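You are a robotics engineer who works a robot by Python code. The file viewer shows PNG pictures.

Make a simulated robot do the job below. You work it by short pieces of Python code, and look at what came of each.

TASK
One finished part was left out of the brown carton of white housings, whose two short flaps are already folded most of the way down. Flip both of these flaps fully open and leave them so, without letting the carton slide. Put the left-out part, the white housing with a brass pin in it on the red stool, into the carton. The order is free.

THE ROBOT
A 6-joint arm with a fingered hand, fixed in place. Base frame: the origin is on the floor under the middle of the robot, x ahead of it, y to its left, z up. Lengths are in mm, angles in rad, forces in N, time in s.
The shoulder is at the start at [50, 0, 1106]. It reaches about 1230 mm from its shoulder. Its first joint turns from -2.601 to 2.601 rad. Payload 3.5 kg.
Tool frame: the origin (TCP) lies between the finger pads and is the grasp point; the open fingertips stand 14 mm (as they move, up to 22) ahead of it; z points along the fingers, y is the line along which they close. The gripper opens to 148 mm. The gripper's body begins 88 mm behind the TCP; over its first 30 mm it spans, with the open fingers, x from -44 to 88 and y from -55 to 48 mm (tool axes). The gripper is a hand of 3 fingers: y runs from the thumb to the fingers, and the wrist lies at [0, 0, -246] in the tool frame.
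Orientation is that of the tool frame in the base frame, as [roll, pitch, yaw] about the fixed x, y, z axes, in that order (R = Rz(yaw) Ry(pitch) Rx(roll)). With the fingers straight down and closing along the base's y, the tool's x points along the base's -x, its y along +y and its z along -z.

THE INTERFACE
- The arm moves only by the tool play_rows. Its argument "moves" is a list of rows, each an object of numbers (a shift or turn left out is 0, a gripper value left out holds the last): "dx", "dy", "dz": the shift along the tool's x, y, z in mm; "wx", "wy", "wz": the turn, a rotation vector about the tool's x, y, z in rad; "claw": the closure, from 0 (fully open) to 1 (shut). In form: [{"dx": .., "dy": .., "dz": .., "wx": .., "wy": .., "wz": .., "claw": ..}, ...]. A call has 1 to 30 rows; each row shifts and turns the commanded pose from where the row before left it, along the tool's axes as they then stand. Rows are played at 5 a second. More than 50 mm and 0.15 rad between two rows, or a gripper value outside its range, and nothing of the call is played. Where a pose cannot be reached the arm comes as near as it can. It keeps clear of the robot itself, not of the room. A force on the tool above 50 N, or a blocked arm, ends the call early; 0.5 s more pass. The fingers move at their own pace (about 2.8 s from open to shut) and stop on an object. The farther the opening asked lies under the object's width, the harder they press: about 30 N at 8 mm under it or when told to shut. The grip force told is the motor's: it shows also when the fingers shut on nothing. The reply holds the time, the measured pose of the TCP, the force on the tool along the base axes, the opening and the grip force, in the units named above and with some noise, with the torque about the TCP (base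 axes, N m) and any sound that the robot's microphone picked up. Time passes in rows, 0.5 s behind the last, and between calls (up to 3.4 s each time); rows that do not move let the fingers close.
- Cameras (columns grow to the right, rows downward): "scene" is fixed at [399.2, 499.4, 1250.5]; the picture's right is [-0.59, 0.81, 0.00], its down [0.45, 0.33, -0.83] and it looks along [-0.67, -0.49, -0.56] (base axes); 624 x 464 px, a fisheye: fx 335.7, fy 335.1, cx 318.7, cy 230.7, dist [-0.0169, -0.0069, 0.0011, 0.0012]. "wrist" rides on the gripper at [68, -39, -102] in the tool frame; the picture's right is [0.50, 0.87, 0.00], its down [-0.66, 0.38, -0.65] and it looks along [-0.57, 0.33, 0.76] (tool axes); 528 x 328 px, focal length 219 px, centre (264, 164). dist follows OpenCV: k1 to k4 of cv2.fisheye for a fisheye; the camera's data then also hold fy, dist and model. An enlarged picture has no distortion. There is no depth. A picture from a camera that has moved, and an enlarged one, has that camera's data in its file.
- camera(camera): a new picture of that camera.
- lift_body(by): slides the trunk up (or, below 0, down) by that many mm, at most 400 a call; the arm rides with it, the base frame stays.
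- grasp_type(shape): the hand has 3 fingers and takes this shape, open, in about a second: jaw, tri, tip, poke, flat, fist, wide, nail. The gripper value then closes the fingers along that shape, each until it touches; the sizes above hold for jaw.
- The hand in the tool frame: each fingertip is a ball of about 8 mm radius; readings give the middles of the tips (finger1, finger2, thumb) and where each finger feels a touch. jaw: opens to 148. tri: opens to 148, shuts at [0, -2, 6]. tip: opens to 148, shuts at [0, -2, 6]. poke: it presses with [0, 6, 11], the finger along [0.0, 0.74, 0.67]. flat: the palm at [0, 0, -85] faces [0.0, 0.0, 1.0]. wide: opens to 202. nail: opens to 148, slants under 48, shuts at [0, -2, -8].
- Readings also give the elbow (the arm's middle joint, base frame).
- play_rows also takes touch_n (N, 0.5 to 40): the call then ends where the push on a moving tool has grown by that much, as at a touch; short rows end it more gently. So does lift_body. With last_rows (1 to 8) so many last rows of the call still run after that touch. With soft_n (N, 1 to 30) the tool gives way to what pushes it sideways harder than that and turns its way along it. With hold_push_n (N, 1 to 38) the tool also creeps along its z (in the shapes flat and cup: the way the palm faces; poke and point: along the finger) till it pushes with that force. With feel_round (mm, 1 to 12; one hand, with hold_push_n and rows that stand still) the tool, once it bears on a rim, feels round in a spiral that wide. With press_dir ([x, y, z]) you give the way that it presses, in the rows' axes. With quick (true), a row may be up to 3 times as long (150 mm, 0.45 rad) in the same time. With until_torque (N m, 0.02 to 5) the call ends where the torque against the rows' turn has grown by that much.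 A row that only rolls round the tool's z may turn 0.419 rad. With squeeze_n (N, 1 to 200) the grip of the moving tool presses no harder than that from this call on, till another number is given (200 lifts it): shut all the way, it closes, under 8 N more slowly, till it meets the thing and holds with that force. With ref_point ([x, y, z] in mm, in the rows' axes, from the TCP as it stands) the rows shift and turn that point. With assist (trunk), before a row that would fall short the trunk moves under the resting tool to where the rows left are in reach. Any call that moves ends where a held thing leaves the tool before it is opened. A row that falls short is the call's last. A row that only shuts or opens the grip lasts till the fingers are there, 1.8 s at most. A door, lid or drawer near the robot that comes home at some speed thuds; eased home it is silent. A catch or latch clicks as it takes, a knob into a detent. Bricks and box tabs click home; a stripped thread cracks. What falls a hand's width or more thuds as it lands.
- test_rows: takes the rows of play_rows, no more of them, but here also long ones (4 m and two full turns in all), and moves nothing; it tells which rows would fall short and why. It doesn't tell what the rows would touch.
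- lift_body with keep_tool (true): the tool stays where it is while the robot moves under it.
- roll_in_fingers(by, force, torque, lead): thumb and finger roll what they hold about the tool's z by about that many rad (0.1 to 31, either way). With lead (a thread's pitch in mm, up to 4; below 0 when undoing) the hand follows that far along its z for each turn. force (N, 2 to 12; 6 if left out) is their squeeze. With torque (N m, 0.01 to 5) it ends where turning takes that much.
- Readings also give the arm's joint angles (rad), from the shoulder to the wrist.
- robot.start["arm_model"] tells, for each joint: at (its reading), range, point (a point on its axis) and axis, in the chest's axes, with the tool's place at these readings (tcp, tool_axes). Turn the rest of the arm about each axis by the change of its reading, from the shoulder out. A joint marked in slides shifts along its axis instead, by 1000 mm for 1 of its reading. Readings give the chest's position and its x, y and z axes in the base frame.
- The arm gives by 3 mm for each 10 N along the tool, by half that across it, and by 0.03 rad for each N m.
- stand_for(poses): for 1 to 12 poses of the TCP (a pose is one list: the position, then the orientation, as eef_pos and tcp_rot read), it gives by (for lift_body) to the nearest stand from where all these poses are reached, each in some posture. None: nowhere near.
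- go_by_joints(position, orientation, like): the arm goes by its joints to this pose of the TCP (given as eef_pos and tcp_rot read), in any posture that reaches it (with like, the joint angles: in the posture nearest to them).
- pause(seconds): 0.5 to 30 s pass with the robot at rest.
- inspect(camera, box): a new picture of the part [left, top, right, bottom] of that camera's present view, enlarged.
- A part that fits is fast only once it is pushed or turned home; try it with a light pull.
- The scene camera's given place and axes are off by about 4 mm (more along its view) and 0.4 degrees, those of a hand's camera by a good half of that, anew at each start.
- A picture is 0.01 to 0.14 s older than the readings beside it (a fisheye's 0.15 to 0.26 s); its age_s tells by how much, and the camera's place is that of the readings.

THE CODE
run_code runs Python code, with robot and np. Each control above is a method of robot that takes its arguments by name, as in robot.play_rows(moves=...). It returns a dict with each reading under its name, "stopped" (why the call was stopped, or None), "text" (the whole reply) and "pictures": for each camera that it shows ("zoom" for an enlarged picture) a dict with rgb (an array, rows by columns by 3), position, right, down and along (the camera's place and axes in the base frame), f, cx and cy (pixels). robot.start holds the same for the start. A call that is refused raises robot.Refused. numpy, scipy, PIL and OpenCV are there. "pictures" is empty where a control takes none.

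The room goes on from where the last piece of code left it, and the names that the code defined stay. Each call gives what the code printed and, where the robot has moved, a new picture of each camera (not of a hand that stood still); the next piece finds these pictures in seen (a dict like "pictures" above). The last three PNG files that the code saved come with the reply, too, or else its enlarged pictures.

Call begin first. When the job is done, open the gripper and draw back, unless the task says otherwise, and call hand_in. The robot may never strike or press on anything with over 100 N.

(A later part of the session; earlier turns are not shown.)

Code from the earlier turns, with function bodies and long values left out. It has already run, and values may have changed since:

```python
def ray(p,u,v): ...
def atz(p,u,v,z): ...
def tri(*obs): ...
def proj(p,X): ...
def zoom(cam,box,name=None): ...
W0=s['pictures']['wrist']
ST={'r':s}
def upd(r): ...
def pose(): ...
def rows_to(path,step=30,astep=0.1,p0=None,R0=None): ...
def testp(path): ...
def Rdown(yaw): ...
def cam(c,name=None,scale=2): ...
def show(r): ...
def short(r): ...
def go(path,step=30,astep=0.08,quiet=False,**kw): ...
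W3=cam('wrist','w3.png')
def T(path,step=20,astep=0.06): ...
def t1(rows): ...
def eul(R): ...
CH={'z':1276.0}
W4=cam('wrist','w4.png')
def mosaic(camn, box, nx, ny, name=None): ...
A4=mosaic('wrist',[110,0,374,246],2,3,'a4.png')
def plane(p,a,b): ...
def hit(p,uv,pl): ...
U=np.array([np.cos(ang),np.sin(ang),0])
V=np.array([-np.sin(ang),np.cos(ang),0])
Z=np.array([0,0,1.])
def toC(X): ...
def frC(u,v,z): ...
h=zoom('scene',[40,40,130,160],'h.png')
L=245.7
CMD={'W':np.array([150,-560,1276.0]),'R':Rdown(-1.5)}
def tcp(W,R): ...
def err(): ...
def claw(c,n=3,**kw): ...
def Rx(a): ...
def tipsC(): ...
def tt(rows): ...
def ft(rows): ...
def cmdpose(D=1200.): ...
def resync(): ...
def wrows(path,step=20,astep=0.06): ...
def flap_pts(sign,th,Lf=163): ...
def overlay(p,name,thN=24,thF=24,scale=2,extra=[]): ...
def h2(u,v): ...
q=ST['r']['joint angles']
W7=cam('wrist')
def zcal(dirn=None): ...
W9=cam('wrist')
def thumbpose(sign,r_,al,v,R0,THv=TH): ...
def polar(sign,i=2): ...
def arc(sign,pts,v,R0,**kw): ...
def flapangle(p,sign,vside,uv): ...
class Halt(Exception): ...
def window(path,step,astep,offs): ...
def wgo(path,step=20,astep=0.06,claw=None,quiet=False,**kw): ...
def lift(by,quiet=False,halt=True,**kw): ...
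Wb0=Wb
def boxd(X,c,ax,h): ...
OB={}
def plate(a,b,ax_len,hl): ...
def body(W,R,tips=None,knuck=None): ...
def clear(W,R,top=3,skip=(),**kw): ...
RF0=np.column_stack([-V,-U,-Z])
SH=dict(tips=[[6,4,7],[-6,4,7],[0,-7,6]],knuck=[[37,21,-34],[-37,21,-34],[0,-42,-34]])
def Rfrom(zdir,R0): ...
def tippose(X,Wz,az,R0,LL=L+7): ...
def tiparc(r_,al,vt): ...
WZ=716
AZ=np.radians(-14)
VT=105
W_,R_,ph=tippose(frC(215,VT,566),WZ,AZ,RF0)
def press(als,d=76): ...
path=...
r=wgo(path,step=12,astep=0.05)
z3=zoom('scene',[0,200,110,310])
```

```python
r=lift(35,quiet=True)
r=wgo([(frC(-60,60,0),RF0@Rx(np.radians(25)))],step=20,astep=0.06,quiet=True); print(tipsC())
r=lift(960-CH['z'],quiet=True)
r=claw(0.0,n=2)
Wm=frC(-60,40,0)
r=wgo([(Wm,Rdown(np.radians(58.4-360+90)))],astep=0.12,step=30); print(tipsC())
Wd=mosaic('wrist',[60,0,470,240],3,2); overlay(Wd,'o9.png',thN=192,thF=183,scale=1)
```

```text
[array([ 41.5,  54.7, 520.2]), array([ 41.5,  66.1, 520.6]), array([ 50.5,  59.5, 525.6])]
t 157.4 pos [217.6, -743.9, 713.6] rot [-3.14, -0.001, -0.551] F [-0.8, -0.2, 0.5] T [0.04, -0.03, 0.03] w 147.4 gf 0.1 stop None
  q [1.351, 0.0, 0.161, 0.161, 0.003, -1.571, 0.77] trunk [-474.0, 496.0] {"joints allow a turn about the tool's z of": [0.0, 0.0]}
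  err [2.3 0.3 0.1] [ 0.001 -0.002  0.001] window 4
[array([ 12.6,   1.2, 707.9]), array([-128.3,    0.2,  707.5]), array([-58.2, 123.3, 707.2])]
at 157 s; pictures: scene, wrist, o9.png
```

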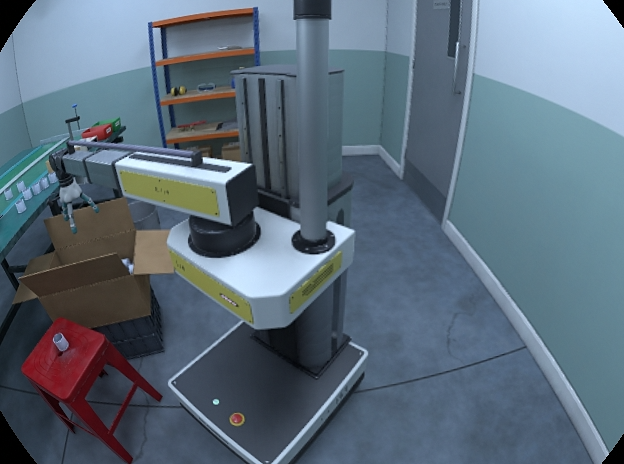

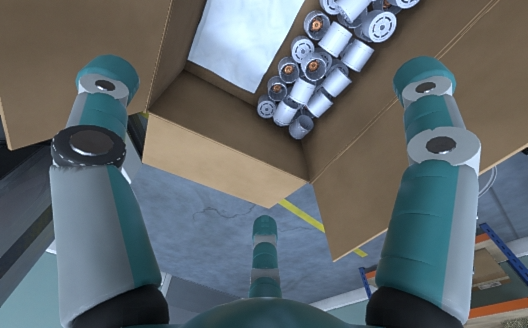

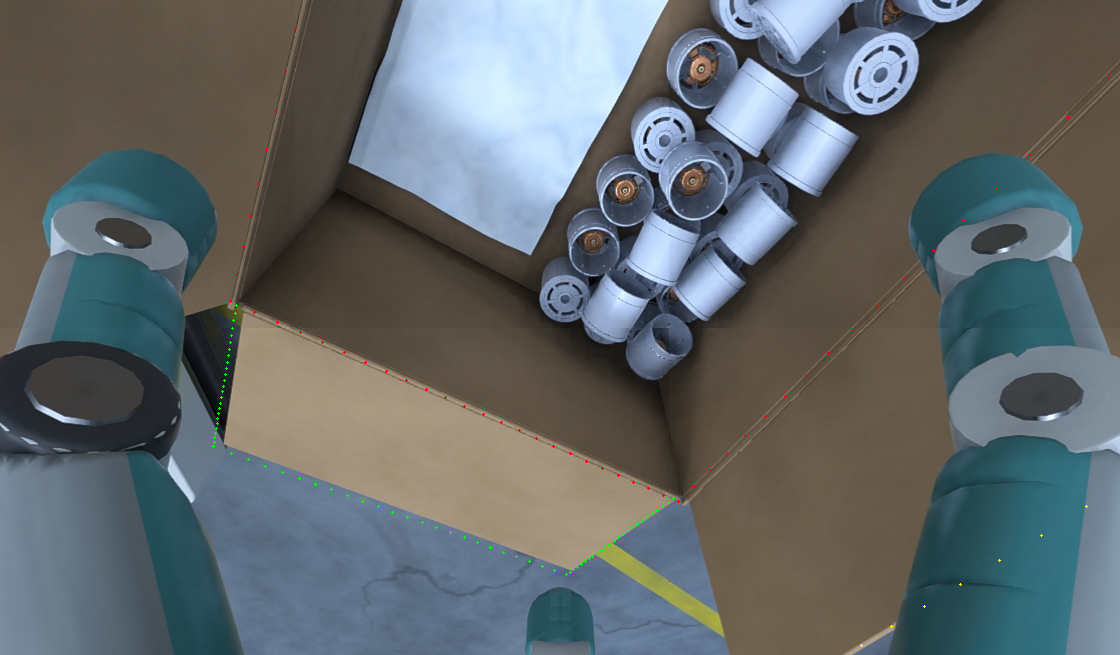

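```python
for n,uv in [('floor corner',(338,191)),('paper',(349,161)),('paper',(531,254)),('paper',(667,0))]: print(n,toC(atz(Wd,*uv,278)).round())
for uv in [(564,298),(594,243),(625,191),(664,141),(702,72)]: print('row tops',toC(atz(Wd,*uv,325)).round())
for uv in [(693,187),(656,353),(880,75)]: print('layer2 at 375',toC(atz(Wd,*uv,375)).round())
print('floor corner z',toC(hit(Wd,(338,191),(frC(-224,0,0),U))))
YG=np.radians(-181.6)
r=wgo([(np.array([470,-490,0.]),Rdown(YG))],step=25,astep=0.08); 
q=proj(cam('wrist'),[520,-482,475]); print(q)
```

```text
floor corner [-231.  159.  278.]
paper [-202.  158.  278.]
paper [-196.  -12.  278.]
paper [ 19.  -7. 278.]
row tops [-199.  -48.  325.]
row tops [-144.  -45.  325.]
row tops [-96. -44. 325.]
row tops [-51. -48. 325.]
row tops [ -2. -45. 325.]
layer2 at 375 [-59. -71. 375.]
layer2 at 375 [-182. -129.  375.]
layer2 at 375 [  54. -130.  375.]
floor corner z [-224.     156.953  292.696]
t 159.5 pos [343.2, -617.7, 713.9] rot [3.14, -0.002, -0.288] F [0.0, 0.3, 0.0] T [0.0, 0.01, -0.01] w 147.4 gf 0.1 stop None
  q [1.127, 0.0, 0.122, 0.122, 0.0, -1.569, 0.73] trunk [-474.0, 496.0] {'out of reach, approached as far as the arm can': "row 8 (row 8: the arm can't take that pose from this posture; short by 12.0 mm and 0.017 rad)", "joints allow a turn about the tool's z of": [2.269, -3.665]}
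[array([ 61.5, 194.3, 708.4]), array([-74.3, 156.7, 707.8]), array([-38.7, 293.8, 707.3])]
Traceback (most recent call last):
  File "code49", line 7, in <module>
    r=wgo([(np.array([470,-490,0.]),Rdown(YG))],step=25,astep=0.08);
  File "code35", line 13, in wgo
    show(r); print(tipsC()); resync(); raise Halt('stopped/short')
                                       ^^^^^^^^^^^^^^^^^^^^^^^^^^^
Halt: stopped/short
at 159 s; pictures: scene, wrist
```

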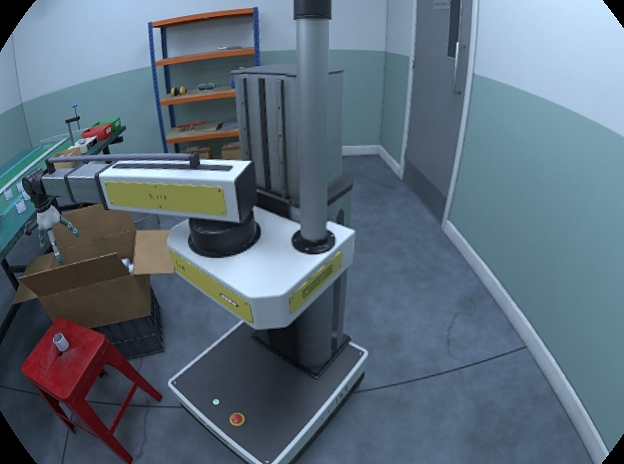

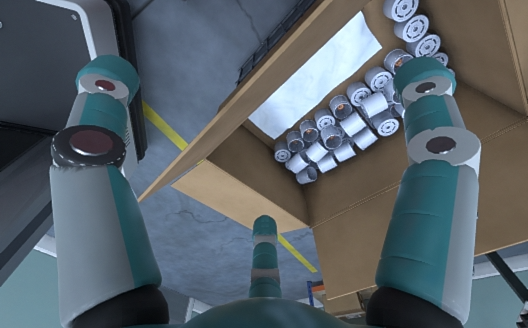

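```python
def wgo2(W,R,tries=3,**kw):
    for i in range(tries):
        try: return wgo([(W,R)],**kw)
        except Halt as e:
            if ST['r']['stopped'] or not short(ST['r']): raise
    raise Halt('gave up')
r=wgo2(np.array([520,-482,0.]),Rdown(YG),step=20,astep=0.08)
r=lift(-110)
w=cam('wrist'); q=proj(w,[520,-482,475]); print(q)
G1=zoom('wrist',[int(q[0]-55),int(q[1]-35),int(q[0]+55),int(q[1]+35)],'g1.png')
GS=zoom('scene',[35,320,90,370],'g2.png')
```

```text
t 162.3 pos [519.8, -481.7, 714.2] rot [3.138, 0.0, -0.03] F [0.0, 0.2, 0.4] T [0.01, 0.03, 0.0] w 147.4 gf 0.1 stop None
  q [0.798, 0.0, 0.115, 0.115, -0.005, -1.569, 0.803] trunk [-474.0, 496.0] {"joints allow a turn about the tool's z of": [2.094, -3.665]}
  err [-0.2  0.3 -0.1] [-0.004  0.    -0.002] window 5
t 163.8 pos [518.9, -481.5, 602.2] rot [3.138, -0.001, -0.031] F [-0.2, -0.6, 0.2] T [0.01, 0.03, 0.02] w 147.4 gf 0.1 stop None
  q [0.798, 0.0, 0.115, 0.115, -0.003, -1.569, 0.801] trunk [-364.0, 606.0] {}
  Wz 849.4
[262.59   74.504]
at 164 s; pictures: scene, wrist, g1.png, g2.png
```

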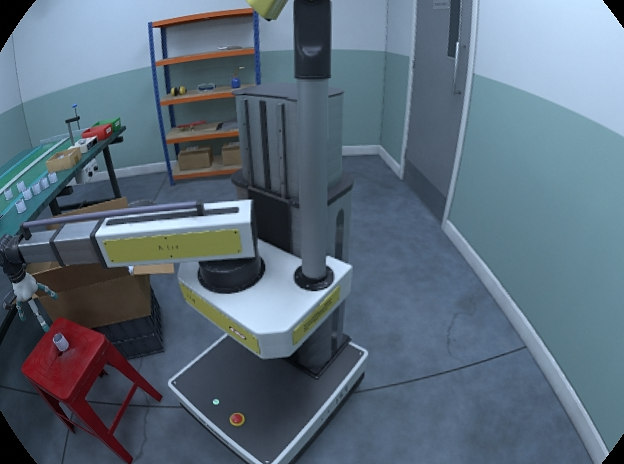

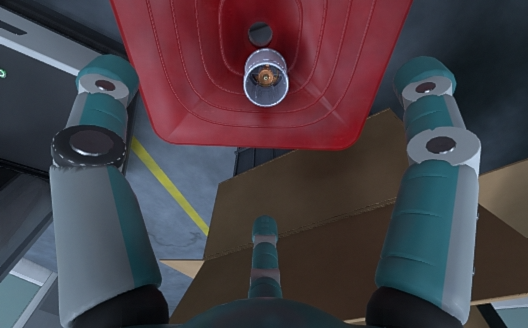

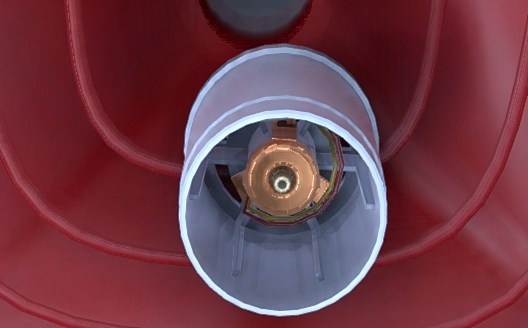

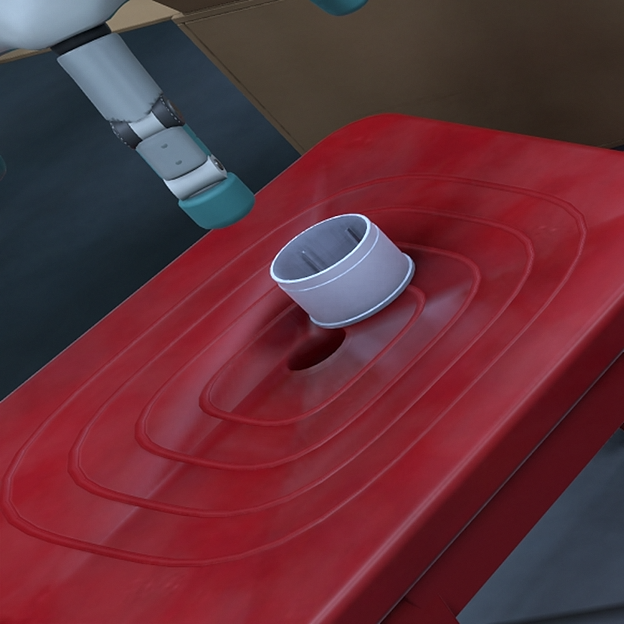

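```python
top,e=tri((G1,283,213),(GS,321,247)); print('top',top,e)
a_=atz(G1,178,213,top[2]);b_=atz(G1,387,213,top[2]);print('D',np.linalg.norm(a_-b_))
print('hole',tri((G1,256,-3),(GS,317,350)))
print('base',tri((G1,281,145),(GS,362,289)))
for zb in [440,445,450,455]:
    X=atz(G1,281,44,zb); print(zb,np.linalg.norm(X[:2]-top[:2]))
print('wrist only',tri((G1,283,213),(W0,229.5,76.5),(W3,313,81),(W4,383,75)))
```

```text
top [ 519.913 -485.804  496.481] [0.0, 0.0]
D 42.1567576033244
hole (array([ 545.297, -466.181,  450.63 ]), [2.2, 2.2])
base (array([ 520.117, -485.654,  455.269]), [0.2, 0.2])
440 17.77082255309846
445 18.9385271521781
450 20.106335739697045
455 21.274231190917458
wrist only (array([ 515.142, -486.462,  483.163]), [1.9, 3.6, 2.1, 1.1])
at 164 s; pictures: none, as the robot has not moved
```

```python
r=wgo2(np.array([520.3,-485.8,0.]),Rdown(YG),step=10)
r=claw(0.4,n=3); print(r['grip_width'],r['fingertips'])
r=lift(-70,quiet=True)
r=lift((486+L)-CH['z'],touch_n=3)
G2=zoom('wrist',[184,80,344,180],'g1.png')
GS2=zoom('scene',[25,300,95,370],'g2.png')
print(proj(G2,top), r['fingertips'])
```

```text
t 164.3 pos [521.2, -485.6, 602.7] rot [3.138, -0.001, -0.031] F [-0.4, -0.2, 1.1] T [0.01, -0.01, 0.01] w 147.4 gf 0.1 stop None
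  q [0.801, 0.0, 0.119, 0.119, -0.003, -1.569, 0.799] trunk [-364.0, 606.0] {"joints allow a turn about the tool's z of": [2.094, -3.665]}
  err [ 0.9  0.2 -0.7] [-0.004 -0.001 -0.003] window 6
88.8 [[44.5, 26.6, 6.1], [-44.7, 27.1, 6.4], [0.1, -51.9, 5.7]]
t 171.3 pos [520.5, -487.2, 486.0] rot [3.138, -0.001, -0.031] F [0.7, 0.7, 0.0] T [-0.03, 0.04, -0.01] w 88.8 gf 0.1 stop None
  q [0.801, 0.0, 0.117, 0.117, -0.003, -1.569, 0.799] trunk [-246.0, 724.0] {}
  Wz 731.8
[252.679 271.754] [[44.5, 26.6, 6.1], [-44.7, 27.1, 6.4], [0.1, -51.9, 5.7]]
at 171 s; pictures: scene, wrist, g1.png, g2.png
```

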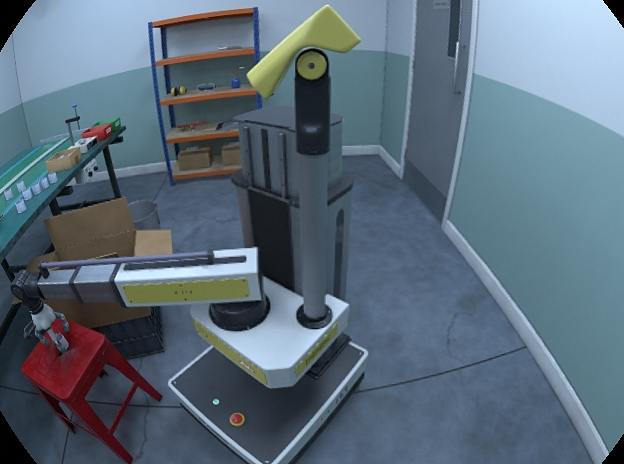

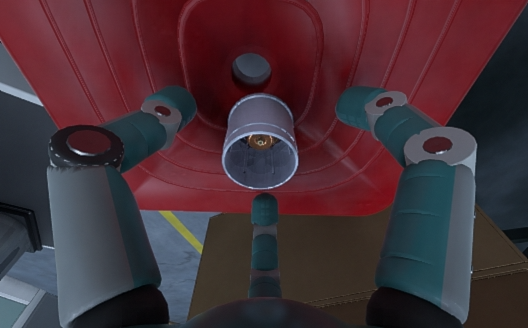

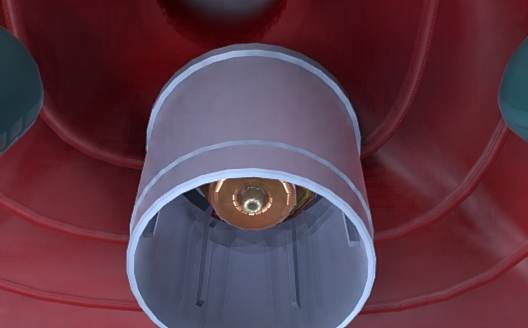

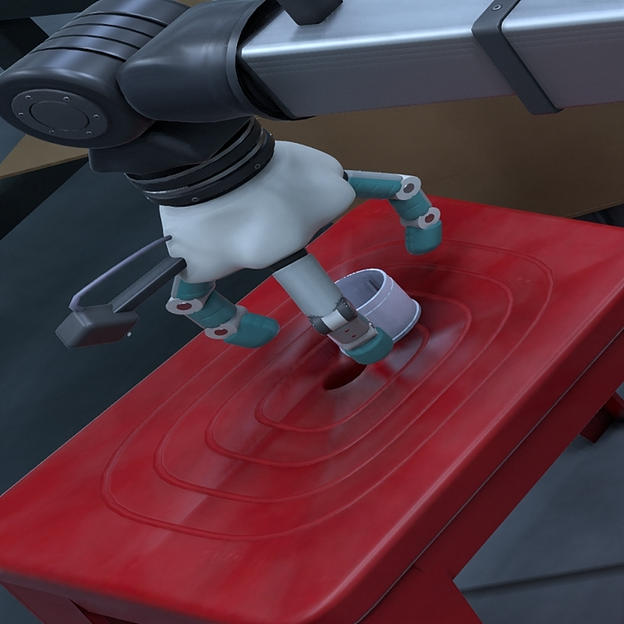

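```python
r=wgo2(CMD['W']+np.array([-1.0,1.8,0]),Rdown(YG),step=10)
r=claw(1.0,n=8,squeeze_n=9); show(r); print(r['fingertips'])
r=lift(25)
r=upd(robot.pause(seconds=1)); show(r)
G2=zoom('wrist',[164,70,364,200],'g1.png')
GS2=zoom('scene',[25,300,95,370],'g2.png')
```

```text
t 172.0 pos [519.2, -484.5, 484.9] rot [3.138, -0.001, -0.031] F [0.0, 0.1, -0.7] T [-0.02, 0.01, 0.03] w 88.8 gf 0.1 stop None
  q [0.799, 0.0, 0.117, 0.117, -0.003, -1.569, 0.801] trunk [-246.0, 724.0] {"joints allow a turn about the tool's z of": [2.094, -3.665]}
  err [-0.  -1.3 -0.8] [-0.004 -0.001 -0.003] window 8
t 175.7 pos [519.2, -484.6, 484.9] rot [3.138, -0.001, -0.031] F [0.2, -0.4, -0.4] T [0.03, -0.03, 0.0] w 38.1 gf 9.0 stop None
  q [0.799, 0.0, 0.117, 0.117, -0.003, -1.569, 0.799] trunk [-246.0, 724.0] {'mean force': [-0.08, 0.15, 0.1], 'touch': [[18.0, 11.4, 6.3], [-20.1, 10.2, 6.3], [-1.0, -20.2, 6.1]], "joints allow a turn about the tool's z of": [2.094, -3.665]}
[[23.1, 13.8, 5.5], [-24.9, 13.9, 5.6], [0.0, -26.0, 6.0]]
t 176.5 pos [519.4, -483.2, 511.9] rot [3.138, -0.001, -0.031] F [0.1, 0.2, -0.1] T [0.02, -0.04, 0.01] w 38.1 gf 9.2 stop None
  q [0.799, 0.0, 0.117, 0.117, -0.003, -1.569, 0.799] trunk [-271.0, 699.0] {'touch': [[17.8, 11.1, 5.8], [-19.1, 10.0, 5.8], [-1.1, -19.9, 6.0]]}
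  Wz 756.4
t 177.5 pos [519.0, -483.5, 510.6] rot [3.138, -0.001, -0.031] F [0.7, -0.3, -0.4] T [0.0, -0.03, -0.01] w 38.1 gf 8.6 stop None
  q [0.799, 0.0, 0.117, 0.117, -0.003, -1.569, 0.799] trunk [-271.0, 699.0] {'mean force': [0.04, 0.21, -0.25], 'touch': [[18.1, 10.8, 5.7], [-19.7, 9.7, 6.2], [-0.7, -21.1, 5.8]]}
at 178 s; pictures: scene, wrist, g1.png, g2.png
```

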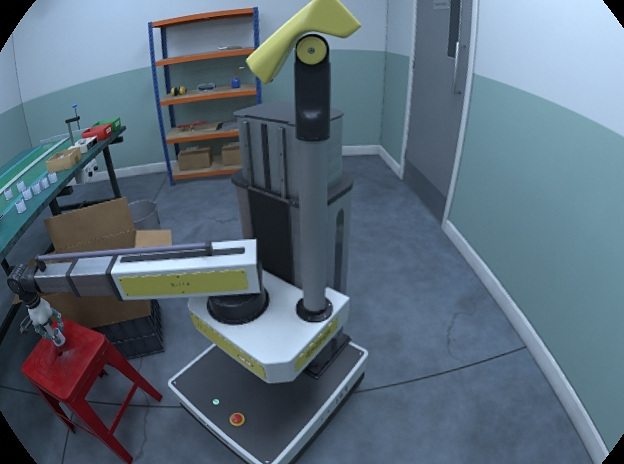

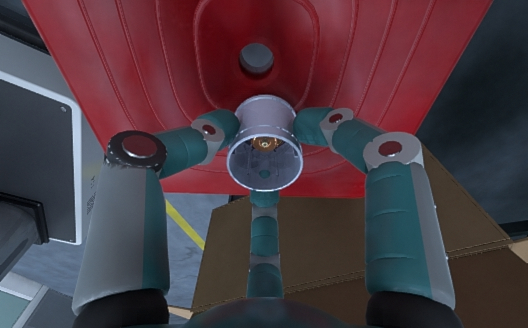

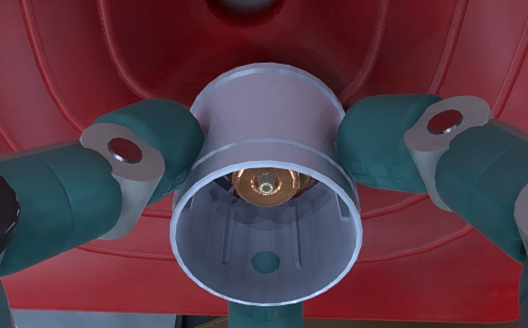

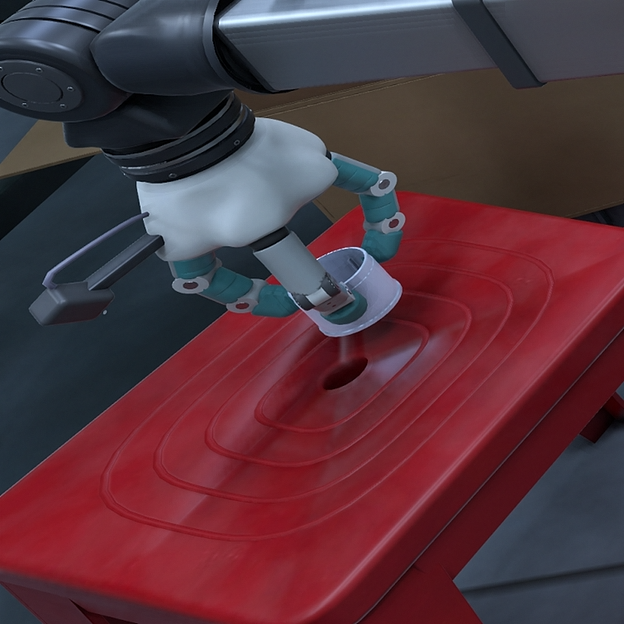

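```python
r=lift(985-CH['z'],quiet=True)
OB['pile1']=(frC(0,-92,300),np.column_stack([U,V,Z]),np.array([225,70,28.]))
OB['pile2']=(frC(0,-104,330),np.column_stack([U,V,Z]),np.array([225,58,52.]))
def tipsfor(w):
    rr=w/2+8; k=44+0.2*w
    dirs=[np.array([.866,.5]),np.array([-.866,.5]),np.array([0,-1.])]
    return dict(tips=[[*(d*rr),6] for d in dirs],knuck=[[*(d*k),-35] for d in dirs])
HO=tipsfor(66)
def placepose(u,v,zt,Wu,Wv,yaw):
    X=frC(u,v,zt); h=frC(u,v,0)-frC(Wu,Wv,0); dz=np.sqrt(L*L-h@h)
    return frC(Wu,Wv,zt+dz),Rfrom(h-dz*Z,Rdown(yaw)),np.degrees(np.arccos(dz/L))
res=[]
for Wu in [-185,-175,-165,-150,-135]:
  for Wv in [-70,-55,-40,-25,-10]:
    for u,v in [(-150,30),(-135,30),(-120,30),(-135,40),(-150,40)]:
      for yaw in [-181.6,-211.6]:
        W_,R_,t=placepose(u,v,312,Wu,Wv,np.radians(yaw))
        c=clear(W_,R_,top=5,**HO); res.append((c[0][0],sum(x[0] for x in c),Wu,Wv,u,v,yaw,round(t),round(W_[2]),c))
for x in sorted(res,reverse=True)[:10]: print(x)
```

```text
(11, 81, -175, -10, -135, 40, -211.6, 15, 549, [(11, 'wN', 'link'), (12, 'fN', 'arm'), (16, 'pile1', 'f1'), (21, 'L+', 'arm'), (21, 'w+', 'arm')])
(9, 80, -175, -10, -150, 40, -211.6, 13, 551, [(9, 'wN', 'link'), (12, 'fN', 'link'), (16, 'pile1', 'f1'), (21, 'L+', 'arm'), (22, 'pile2', 'palm')])
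(8, 68, -175, -10, -150, 30, -211.6, 11, 553, [(8, 'pile1', 'f1'), (9, 'wN', 'link'), (12, 'fN', 'link'), (18, 'pile2', 'palm'), (21, 'L+', 'arm')])
(8, 48, -165, -10, -150, 30, -211.6, 10, 554, [(8, 'L+', 'arm'), (9, 'fN', 'arm'), (9, 'pile1', 'f1'), (10, 'wN', 'arm'), (12, 'w+', 'arm')])
(8, 44, -165, -10, -135, 30, -211.6, 12, 553, [(8, 'L+', 'arm'), (8, 'fN', 'arm'), (8, 'pile1', 'f1'), (9, 'wN', 'arm'), (11, 'w+', 'arm')])
(7, 71, -175, -10, -135, 30, -211.6, 13, 551, [(7, 'pile1', 'f1'), (11, 'wN', 'link'), (14, 'fN', 'arm'), (18, 'pile2', 'palm'), (21, 'L+', 'arm')])
(7, 69, -175, -10, -120, 30, -211.6, 16, 548, [(7, 'pile1', 'f1'), (11, 'fN', 'arm'), (13, 'wN', 'wrist'), (17, 'pile2', 'palm'), (21, 'L+', 'arm')])
(7, 52, -165, -10, -150, 40, -211.6, 12, 552, [(7, 'fN', 'arm'), (8, 'L+', 'arm'), (9, 'wN', 'arm'), (11, 'w+', 'arm'), (17, 'pile1', 'f1')])
(6, 50, -175, -25, -150, 30, -211.6, 14, 550, [(6, 'pile1', 'f1'), (7, 'fN', 'arm'), (8, 'wN', 'link'), (12, 'pile2', 'palm'), (17, 'w+', 'arm')])
(6, 49, -165, -25, -150, 30, -211.6, 13, 551, [(6, 'fN', 'arm'), (7, 'pile1', 'f1'), (11, 'wN', 'f1'), (12, 'pile2', 'palm'), (13, 'L+', 'arm')])
at 180 s; pictures: scene, wrist
```

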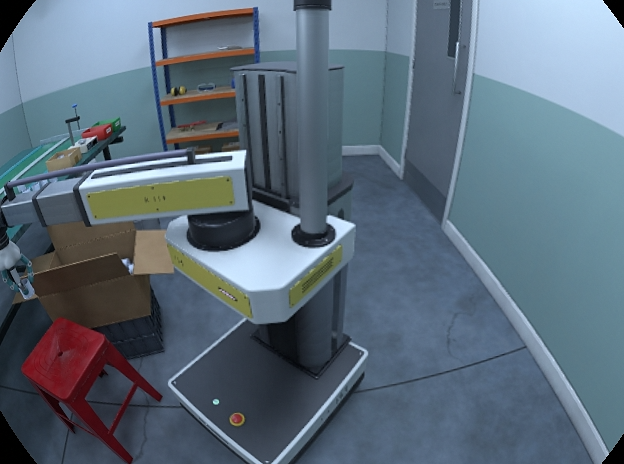

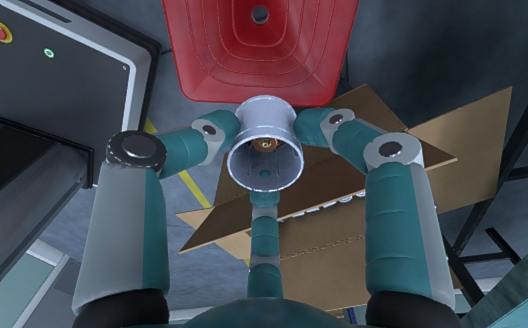

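```python
for a,b,c,d in [((741,270),(740,406),(702,215),(616,466)),((960,60),(938,405),(866,33),None)]:
    obs=[(W9,*h2(*a)),(Wb0,b[0]/0.7,b[1]/0.7),(W7,*h2(*c))]+([(A4,*d)] if d else [])
    X,e=tri(*obs); print(toC(X),e)
W_,R_,t=placepose(-135,40,312,-172,-14,np.radians(-211.6)); print(t,toC(W_))
r=wgo2(np.array([330,-600,0.]),Rdown(YG),step=20,astep=0.06)
r=wgo2(W_,R_,step=20,astep=0.06)
r=lift(-200); print(tipsC())
Zs=zoom('scene',[95,150,175,230])
q=ST['r']['joint angles']; A=np.array([np.cos(-q[0]),np.sin(-q[0]),0]); Wc=CMD['W']; Sd=np.cross(Z,A)
ex=[]
for t_,hh,hw in [(-90,38,36),(-180,48,45)]:
    cs=[Wc+A*t_+Sd*hw*a+Z*hh*b for a,b in [(1,1),(1,-1),(-1,-1),(-1,1)]]
    ex+=[(cs[i],cs[(i+1)%4]) for i in range(4)]
ex.append((Wc,tcp(Wc,CMD['R'])))
overlay(Zs,'z3.png',scale=2,thN=192,thF=183,extra=ex)
```

```text
[139.306   0.964 280.328] [1.6, 1.0, 1.7, 1.0]
[135.065 163.56  287.565] [1.4, 1.9, 2.7]
15.451471692309322 [-172.    -14.    548.82]
t 183.3 pos [331.6, -597.7, 740.0] rot [3.138, -0.001, -0.03] F [0.3, 1.0, -0.4] T [-0.02, 0.0, 0.02] w 38.3 gf 9.3 stop None
  q [1.131, 0.0, 0.11, 0.11, -0.002, -1.567, 0.468] trunk [-500.0, 470.0] {'touch': [[18.5, 11.7, 6.1], [-20.6, 11.6, 6.4], [-0.1, -19.3, 6.0]], "joints allow a turn about the tool's z of": [0.0, 0.0]}
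  err [1.6 2.3 1.4] [-0.004 -0.001 -0.002] window 5
t 186.1 pos [152.4, -705.5, 747.6] rot [-2.915, -0.147, -0.567] F [-0.1, -0.6, -0.9] T [0.01, 0.03, -0.02] w 38.3 gf 8.8 stop None
  q [1.511, 0.0, 0.147, 0.147, 0.25, -1.669, 0.623] trunk [-500.0, 470.0] {'touch': [[17.9, 12.1, 5.7], [-20.8, 10.0, 6.2], [-0.1, -20.0, 5.4]], "joints allow a turn about the tool's z of": [2.269, -3.491]}
  err [ 1.  -0.6  0.5] [0.004 0.002 0.002] window 2
t 188.9 pos [153.2, -705.9, 547.0] rot [-2.915, -0.147, -0.567] F [0.6, 0.4, 0.0] T [-0.01, 0.03, 0.0] w 38.3 gf 8.8 stop None
  q [1.511, 0.0, 0.147, 0.147, 0.25, -1.669, 0.621] trunk [-300.0, 670.0] {'touch': [[18.0, 10.8, 6.2], [-20.0, 11.2, 5.9], [-1.3, -20.0, 6.0]]}
  Wz 784.8
[array([-109.3,   27.9,  541.5]), array([-155.7,   27.9,  534.8]), array([-132.7,   65.3,  547. ])]
at 189 s; pictures: scene, wrist, z3.png
```

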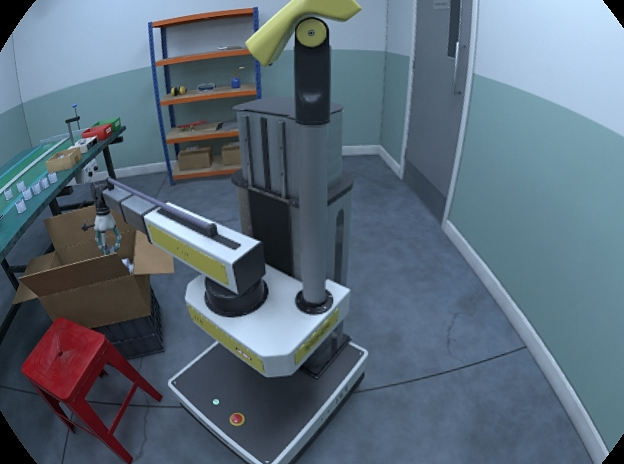

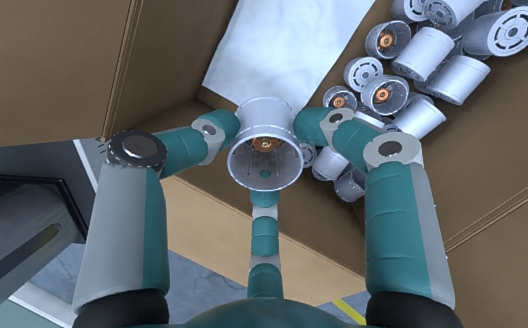

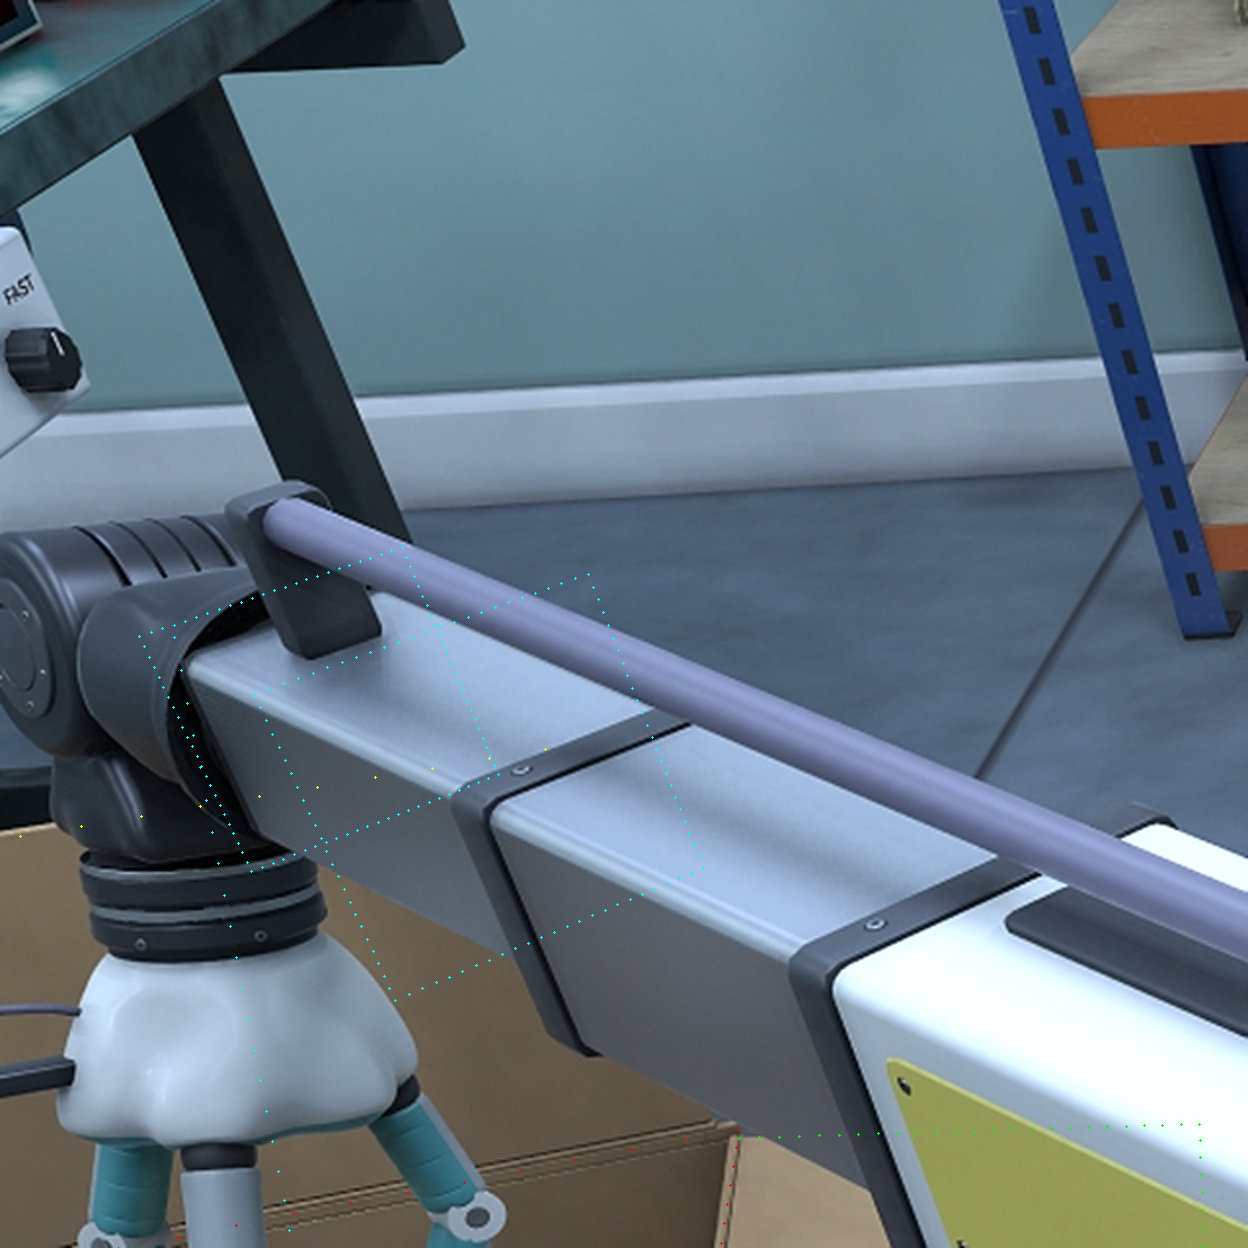

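```python
from scipy.optimize import least_squares
def loc(X,W,A): d=X-W; return np.array([d@A,d@np.cross(Z,A),d[2]]).round()
def fitcollar(tn,bn,tf):
    def f(x):
        t_,hh,hw=x; c=Wc+A*t_
        o=list(proj(Zs,c+Sd*hw+Z*hh)-h2(*tn))+list(proj(Zs,c+Sd*hw-Z*hh)-h2(*bn))+list(proj(Zs,c-Sd*hw+Z*hh)-h2(*tf))
        return o
    s_=least_squares(f,[-200,40,40]); return s_.x.round(),np.round(s_.fun,0)
print('slender',fitcollar((183,657),(268,840),(385,588)))
print('collar1',fitcollar((452,785),(560,1043),(690,700)))
print('radius',np.hypot(Wc[0]-50,Wc[1]))
Wh=np.array([149,-560,1276.]);Ah=np.array([np.cos(-1.395),np.sin(-1.395),0]);Sh=np.cross(Z,Ah)
for off in [20,30]:
    for uv in [(240,255),(250,292),(325,298),(358,294),(355,270),(265,305),(278,342)]:
        print(off,uv,loc(hit(h,uv,(Wh+Sh*off,Sh)),Wh,Ah))
Wg=np.array([519.2,-483.5,756.4]);Ag=np.array([np.cos(-.799),np.sin(-.799),0]);Sg=np.cross(Z,Ag)
for uv in [(65,135),(75,147),(150,135),(225,103)]: print(uv,loc(hit(GS2,uv,(Wg+Sg*27,Sg)),Wg,Ag))
```

```text
slender (array([-91.,  29.,  28.]), array([ 1., -1.,  0., -2.,  2., -2.]))
collar1 (array([-252.,   38.,   33.]), array([  3.,  -3.,   1., -10.,   7.,  -9.]))
radius 733.1721821530989
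20 (240, 255) [ 33.  20. -33.]
20 (250, 292) [ 48.  20. -59.]
20 (325, 298) [-64.  20. -61.]
20 (358, 294) [-114.   20.  -57.]
20 (355, 270) [-124.   20.  -42.]
20 (265, 305) [ 34.  20. -68.]
20 (278, 342) [ 44.  20. -95.]
30 (240, 255) [  8.  30. -33.]
30 (250, 292) [ 23.  30. -58.]
30 (325, 298) [-87.  30. -60.]
30 (358, 294) [-135.   30.  -57.]
30 (355, 270) [-146.   30.  -42.]
30 (265, 305) [  9.  30. -67.]
30 (278, 342) [ 19.  30. -93.]
(65, 135) [ 25.  27. -46.]
(75, 147) [ 26.  27. -57.]
(150, 135) [-16.  27. -53.]
(225, 103) [-69.  27. -33.]
at 189 s; pictures: none, as the robot has not moved
```

```python
r=wgo2(frC(-166,-18,0),R_,step=10)
r=lift(660-CH['z'],touch_n=3); print(tipsC())
r=lift(600-CH['z'],touch_n=3); print(tipsC())
z3=zoom('scene',[80,205,190,315]); overlay(z3,'z3.png',scale=1.7,thN=192,thF=183)
Wa=cam('wrist'); overlay(Wa,'o9.png',thN=192,thF=183)
```

```text
t 189.4 pos [154.4, -712.4, 548.1] rot [-2.916, -0.147, -0.567] F [-0.5, 0.2, 0.5] T [-0.03, 0.0, 0.01] w 38.3 gf 9.1 stop None
  q [1.51, 0.0, 0.15, 0.15, 0.25, -1.667, 0.623] trunk [-300.0, 670.0] {'touch': [[17.9, 11.4, 6.6], [-19.4, 11.2, 6.4], [-0.5, -20.1, 6.1]], "joints allow a turn about the tool's z of": [2.269, -3.491]}
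  err [-0.1 -1.   0.1] [0.003 0.003 0.002] window 7
t 197.6 pos [153.5, -713.1, 423.8] rot [-2.916, -0.147, -0.567] F [0.6, -0.5, -0.3] T [-0.01, -0.01, 0.0] w 38.1 gf 9.2 stop None
  q [1.51, 0.0, 0.15, 0.15, 0.25, -1.667, 0.623] trunk [-175.0, 795.0] {'touch': [[17.9, 11.5, 6.8], [-19.8, 10.7, 5.4], [-1.2, -19.8, 6.6]]}
  Wz 660.1
[array([-103.8,   22.3,  418. ]), array([-150.8,   22.3,  413. ]), array([-128.6,   59.3,  423.7])]
t 201.8 pos [153.8, -712.9, 364.0] rot [-2.916, -0.147, -0.567] F [0.1, 0.2, -0.4] T [0.01, 0.02, 0.01] w 38.4 gf 8.9 stop None
  q [1.51, 0.0, 0.15, 0.15, 0.25, -1.667, 0.623] trunk [-115.0, 855.0] {'touch': [[17.6, 12.5, 5.7], [-20.1, 11.2, 5.6], [-1.3, -20.4, 5.8]]}
  Wz 600.0
[array([-104.6,   23.4,  358. ]), array([-152.7,   21.6,  353.2]), array([-128.5,   59.7,  363.9])]
at 202 s; pictures: scene, wrist, z3.png, o9.png
```

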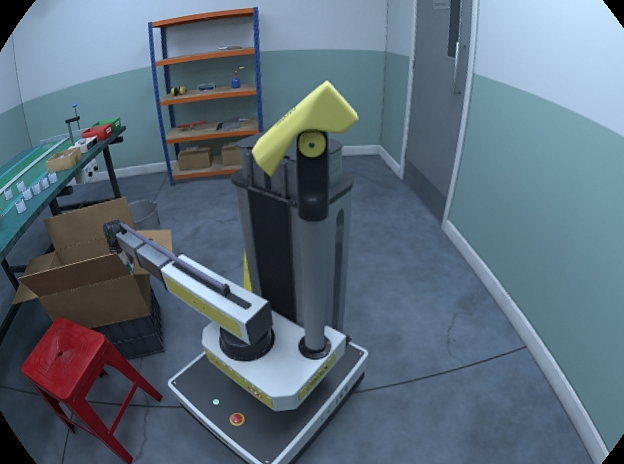

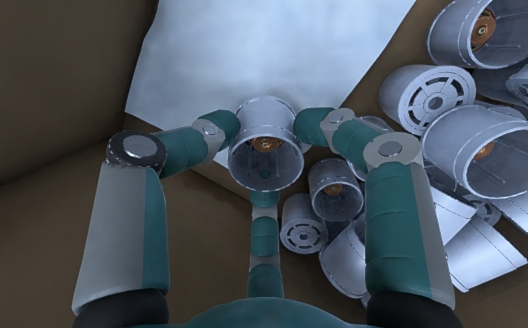

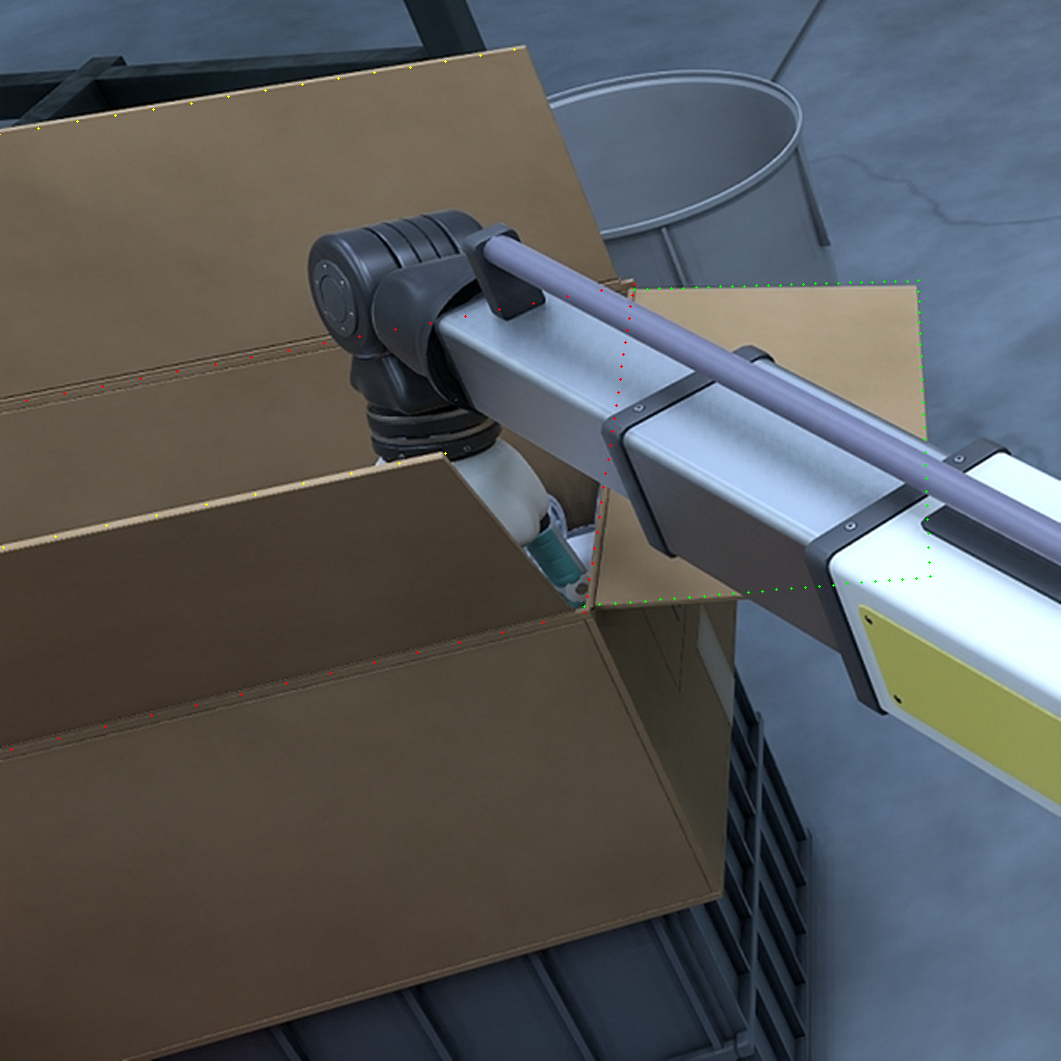

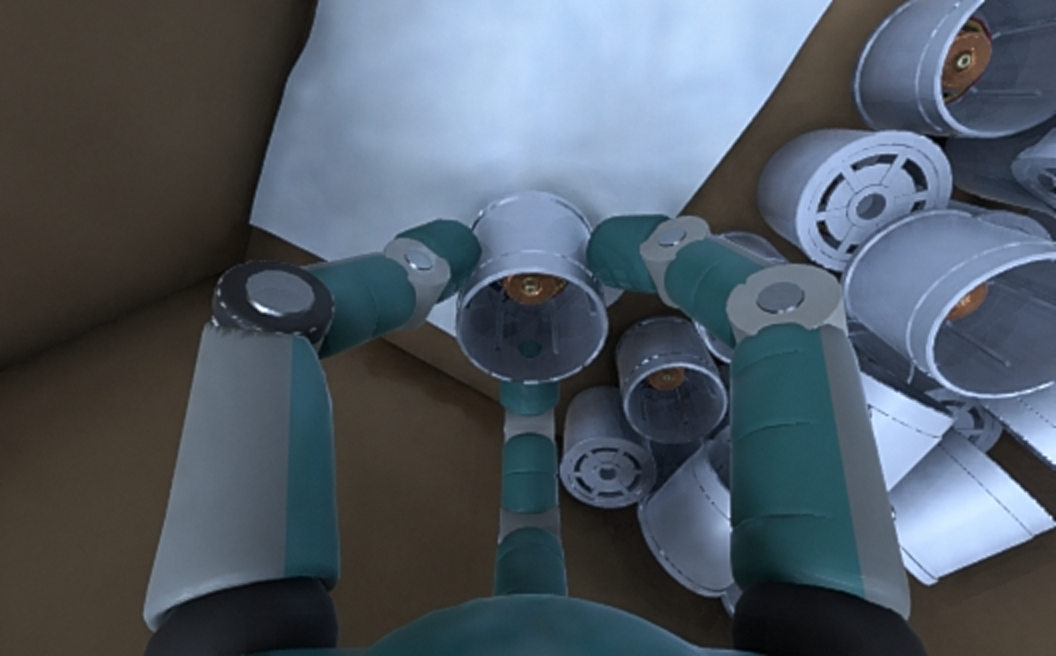

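```python
r=lift(572-CH['z'],touch_n=2,halt=False); print(tipsC())
z3=zoom('scene',[95,220,180,305]); overlay(z3,'z3.png',scale=1.7,thN=192,thF=183)
Wa=cam('wrist'); overlay(Wa,'o9.png',thN=192,thF=183)
```

```text
t 204.2 pos [154.4, -712.5, 336.4] rot [-2.916, -0.147, -0.567] F [0.9, -0.2, -0.5] T [0.0, -0.01, 0.02] w 38.1 gf 8.8 stop None
  q [1.51, 0.0, 0.15, 0.15, 0.25, -1.667, 0.623] trunk [-87.0, 883.0] {'touch': [[17.9, 11.9, 5.7], [-20.2, 11.4, 6.2], [-0.9, -20.0, 6.1]]}
  Wz 571.9
[array([-104.6,   22.6,  330.8]), array([-151.7,   23.4,  323.7]), array([-128.2,   60.3,  336.3])]
at 204 s; pictures: scene, wrist, z3.png, o9.png
```

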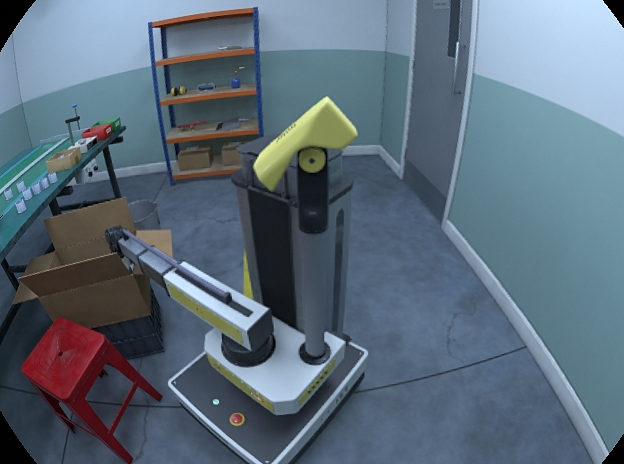

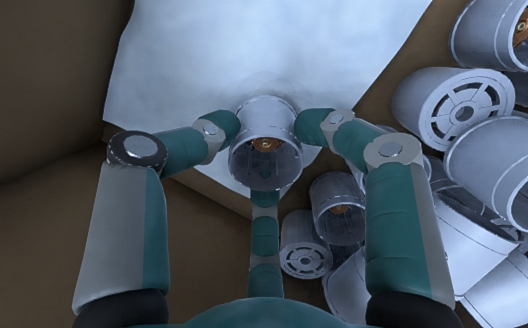

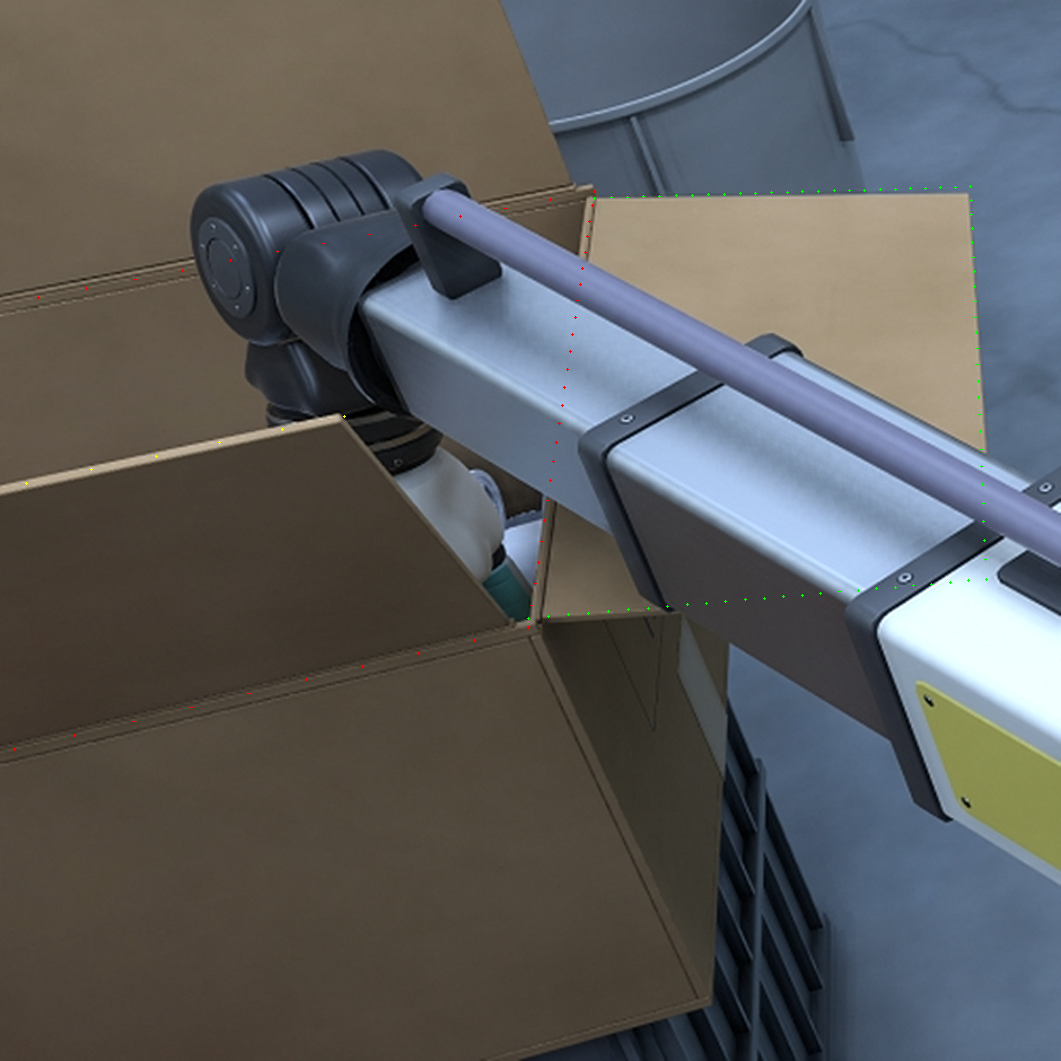

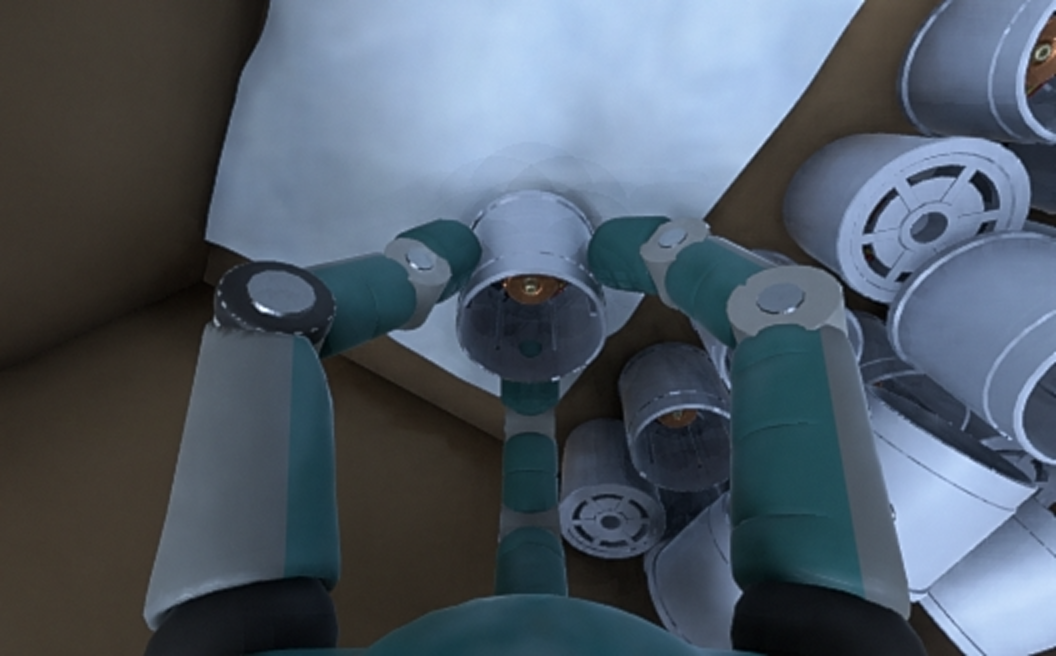

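```python
q=ST['r']['joint angles']; A=np.array([np.cos(-q[0]),np.sin(-q[0]),0]); Wc=CMD['W']; Sd=np.cross(Z,A)
def fit2(p,sc,tn,bn,tf):
    def f(x):
        t_,hh,hw=x; c=Wc+A*t_
        return list(proj(p,c+Sd*hw+Z*hh)-np.array(tn)/sc)+list(proj(p,c+Sd*hw-Z*hh)-np.array(bn)/sc)+list(proj(p,c-Sd*hw+Z*hh)-np.array(tf)/sc)
    s_=least_squares(f,[-200,40,40]); t_,hh,hw=s_.x
    return s_.x.round(),np.round(s_.fun,0),'near bottom corner',toC(Wc+A*t_+Sd*hw-Z*hh).round()
print(fit2(z3,1.7,(575,432),(655,607),(783,330)))
print(Wc)
```

```text
(array([-266.,   41.,   40.]), array([ 3.,  2., -1., -0., -1., -3.]), 'near bottom corner', array([-286.,  222.,  531.]))
[  94.235 -738.906  571.865]
at 204 s; pictures: none, as the robot has not moved
```

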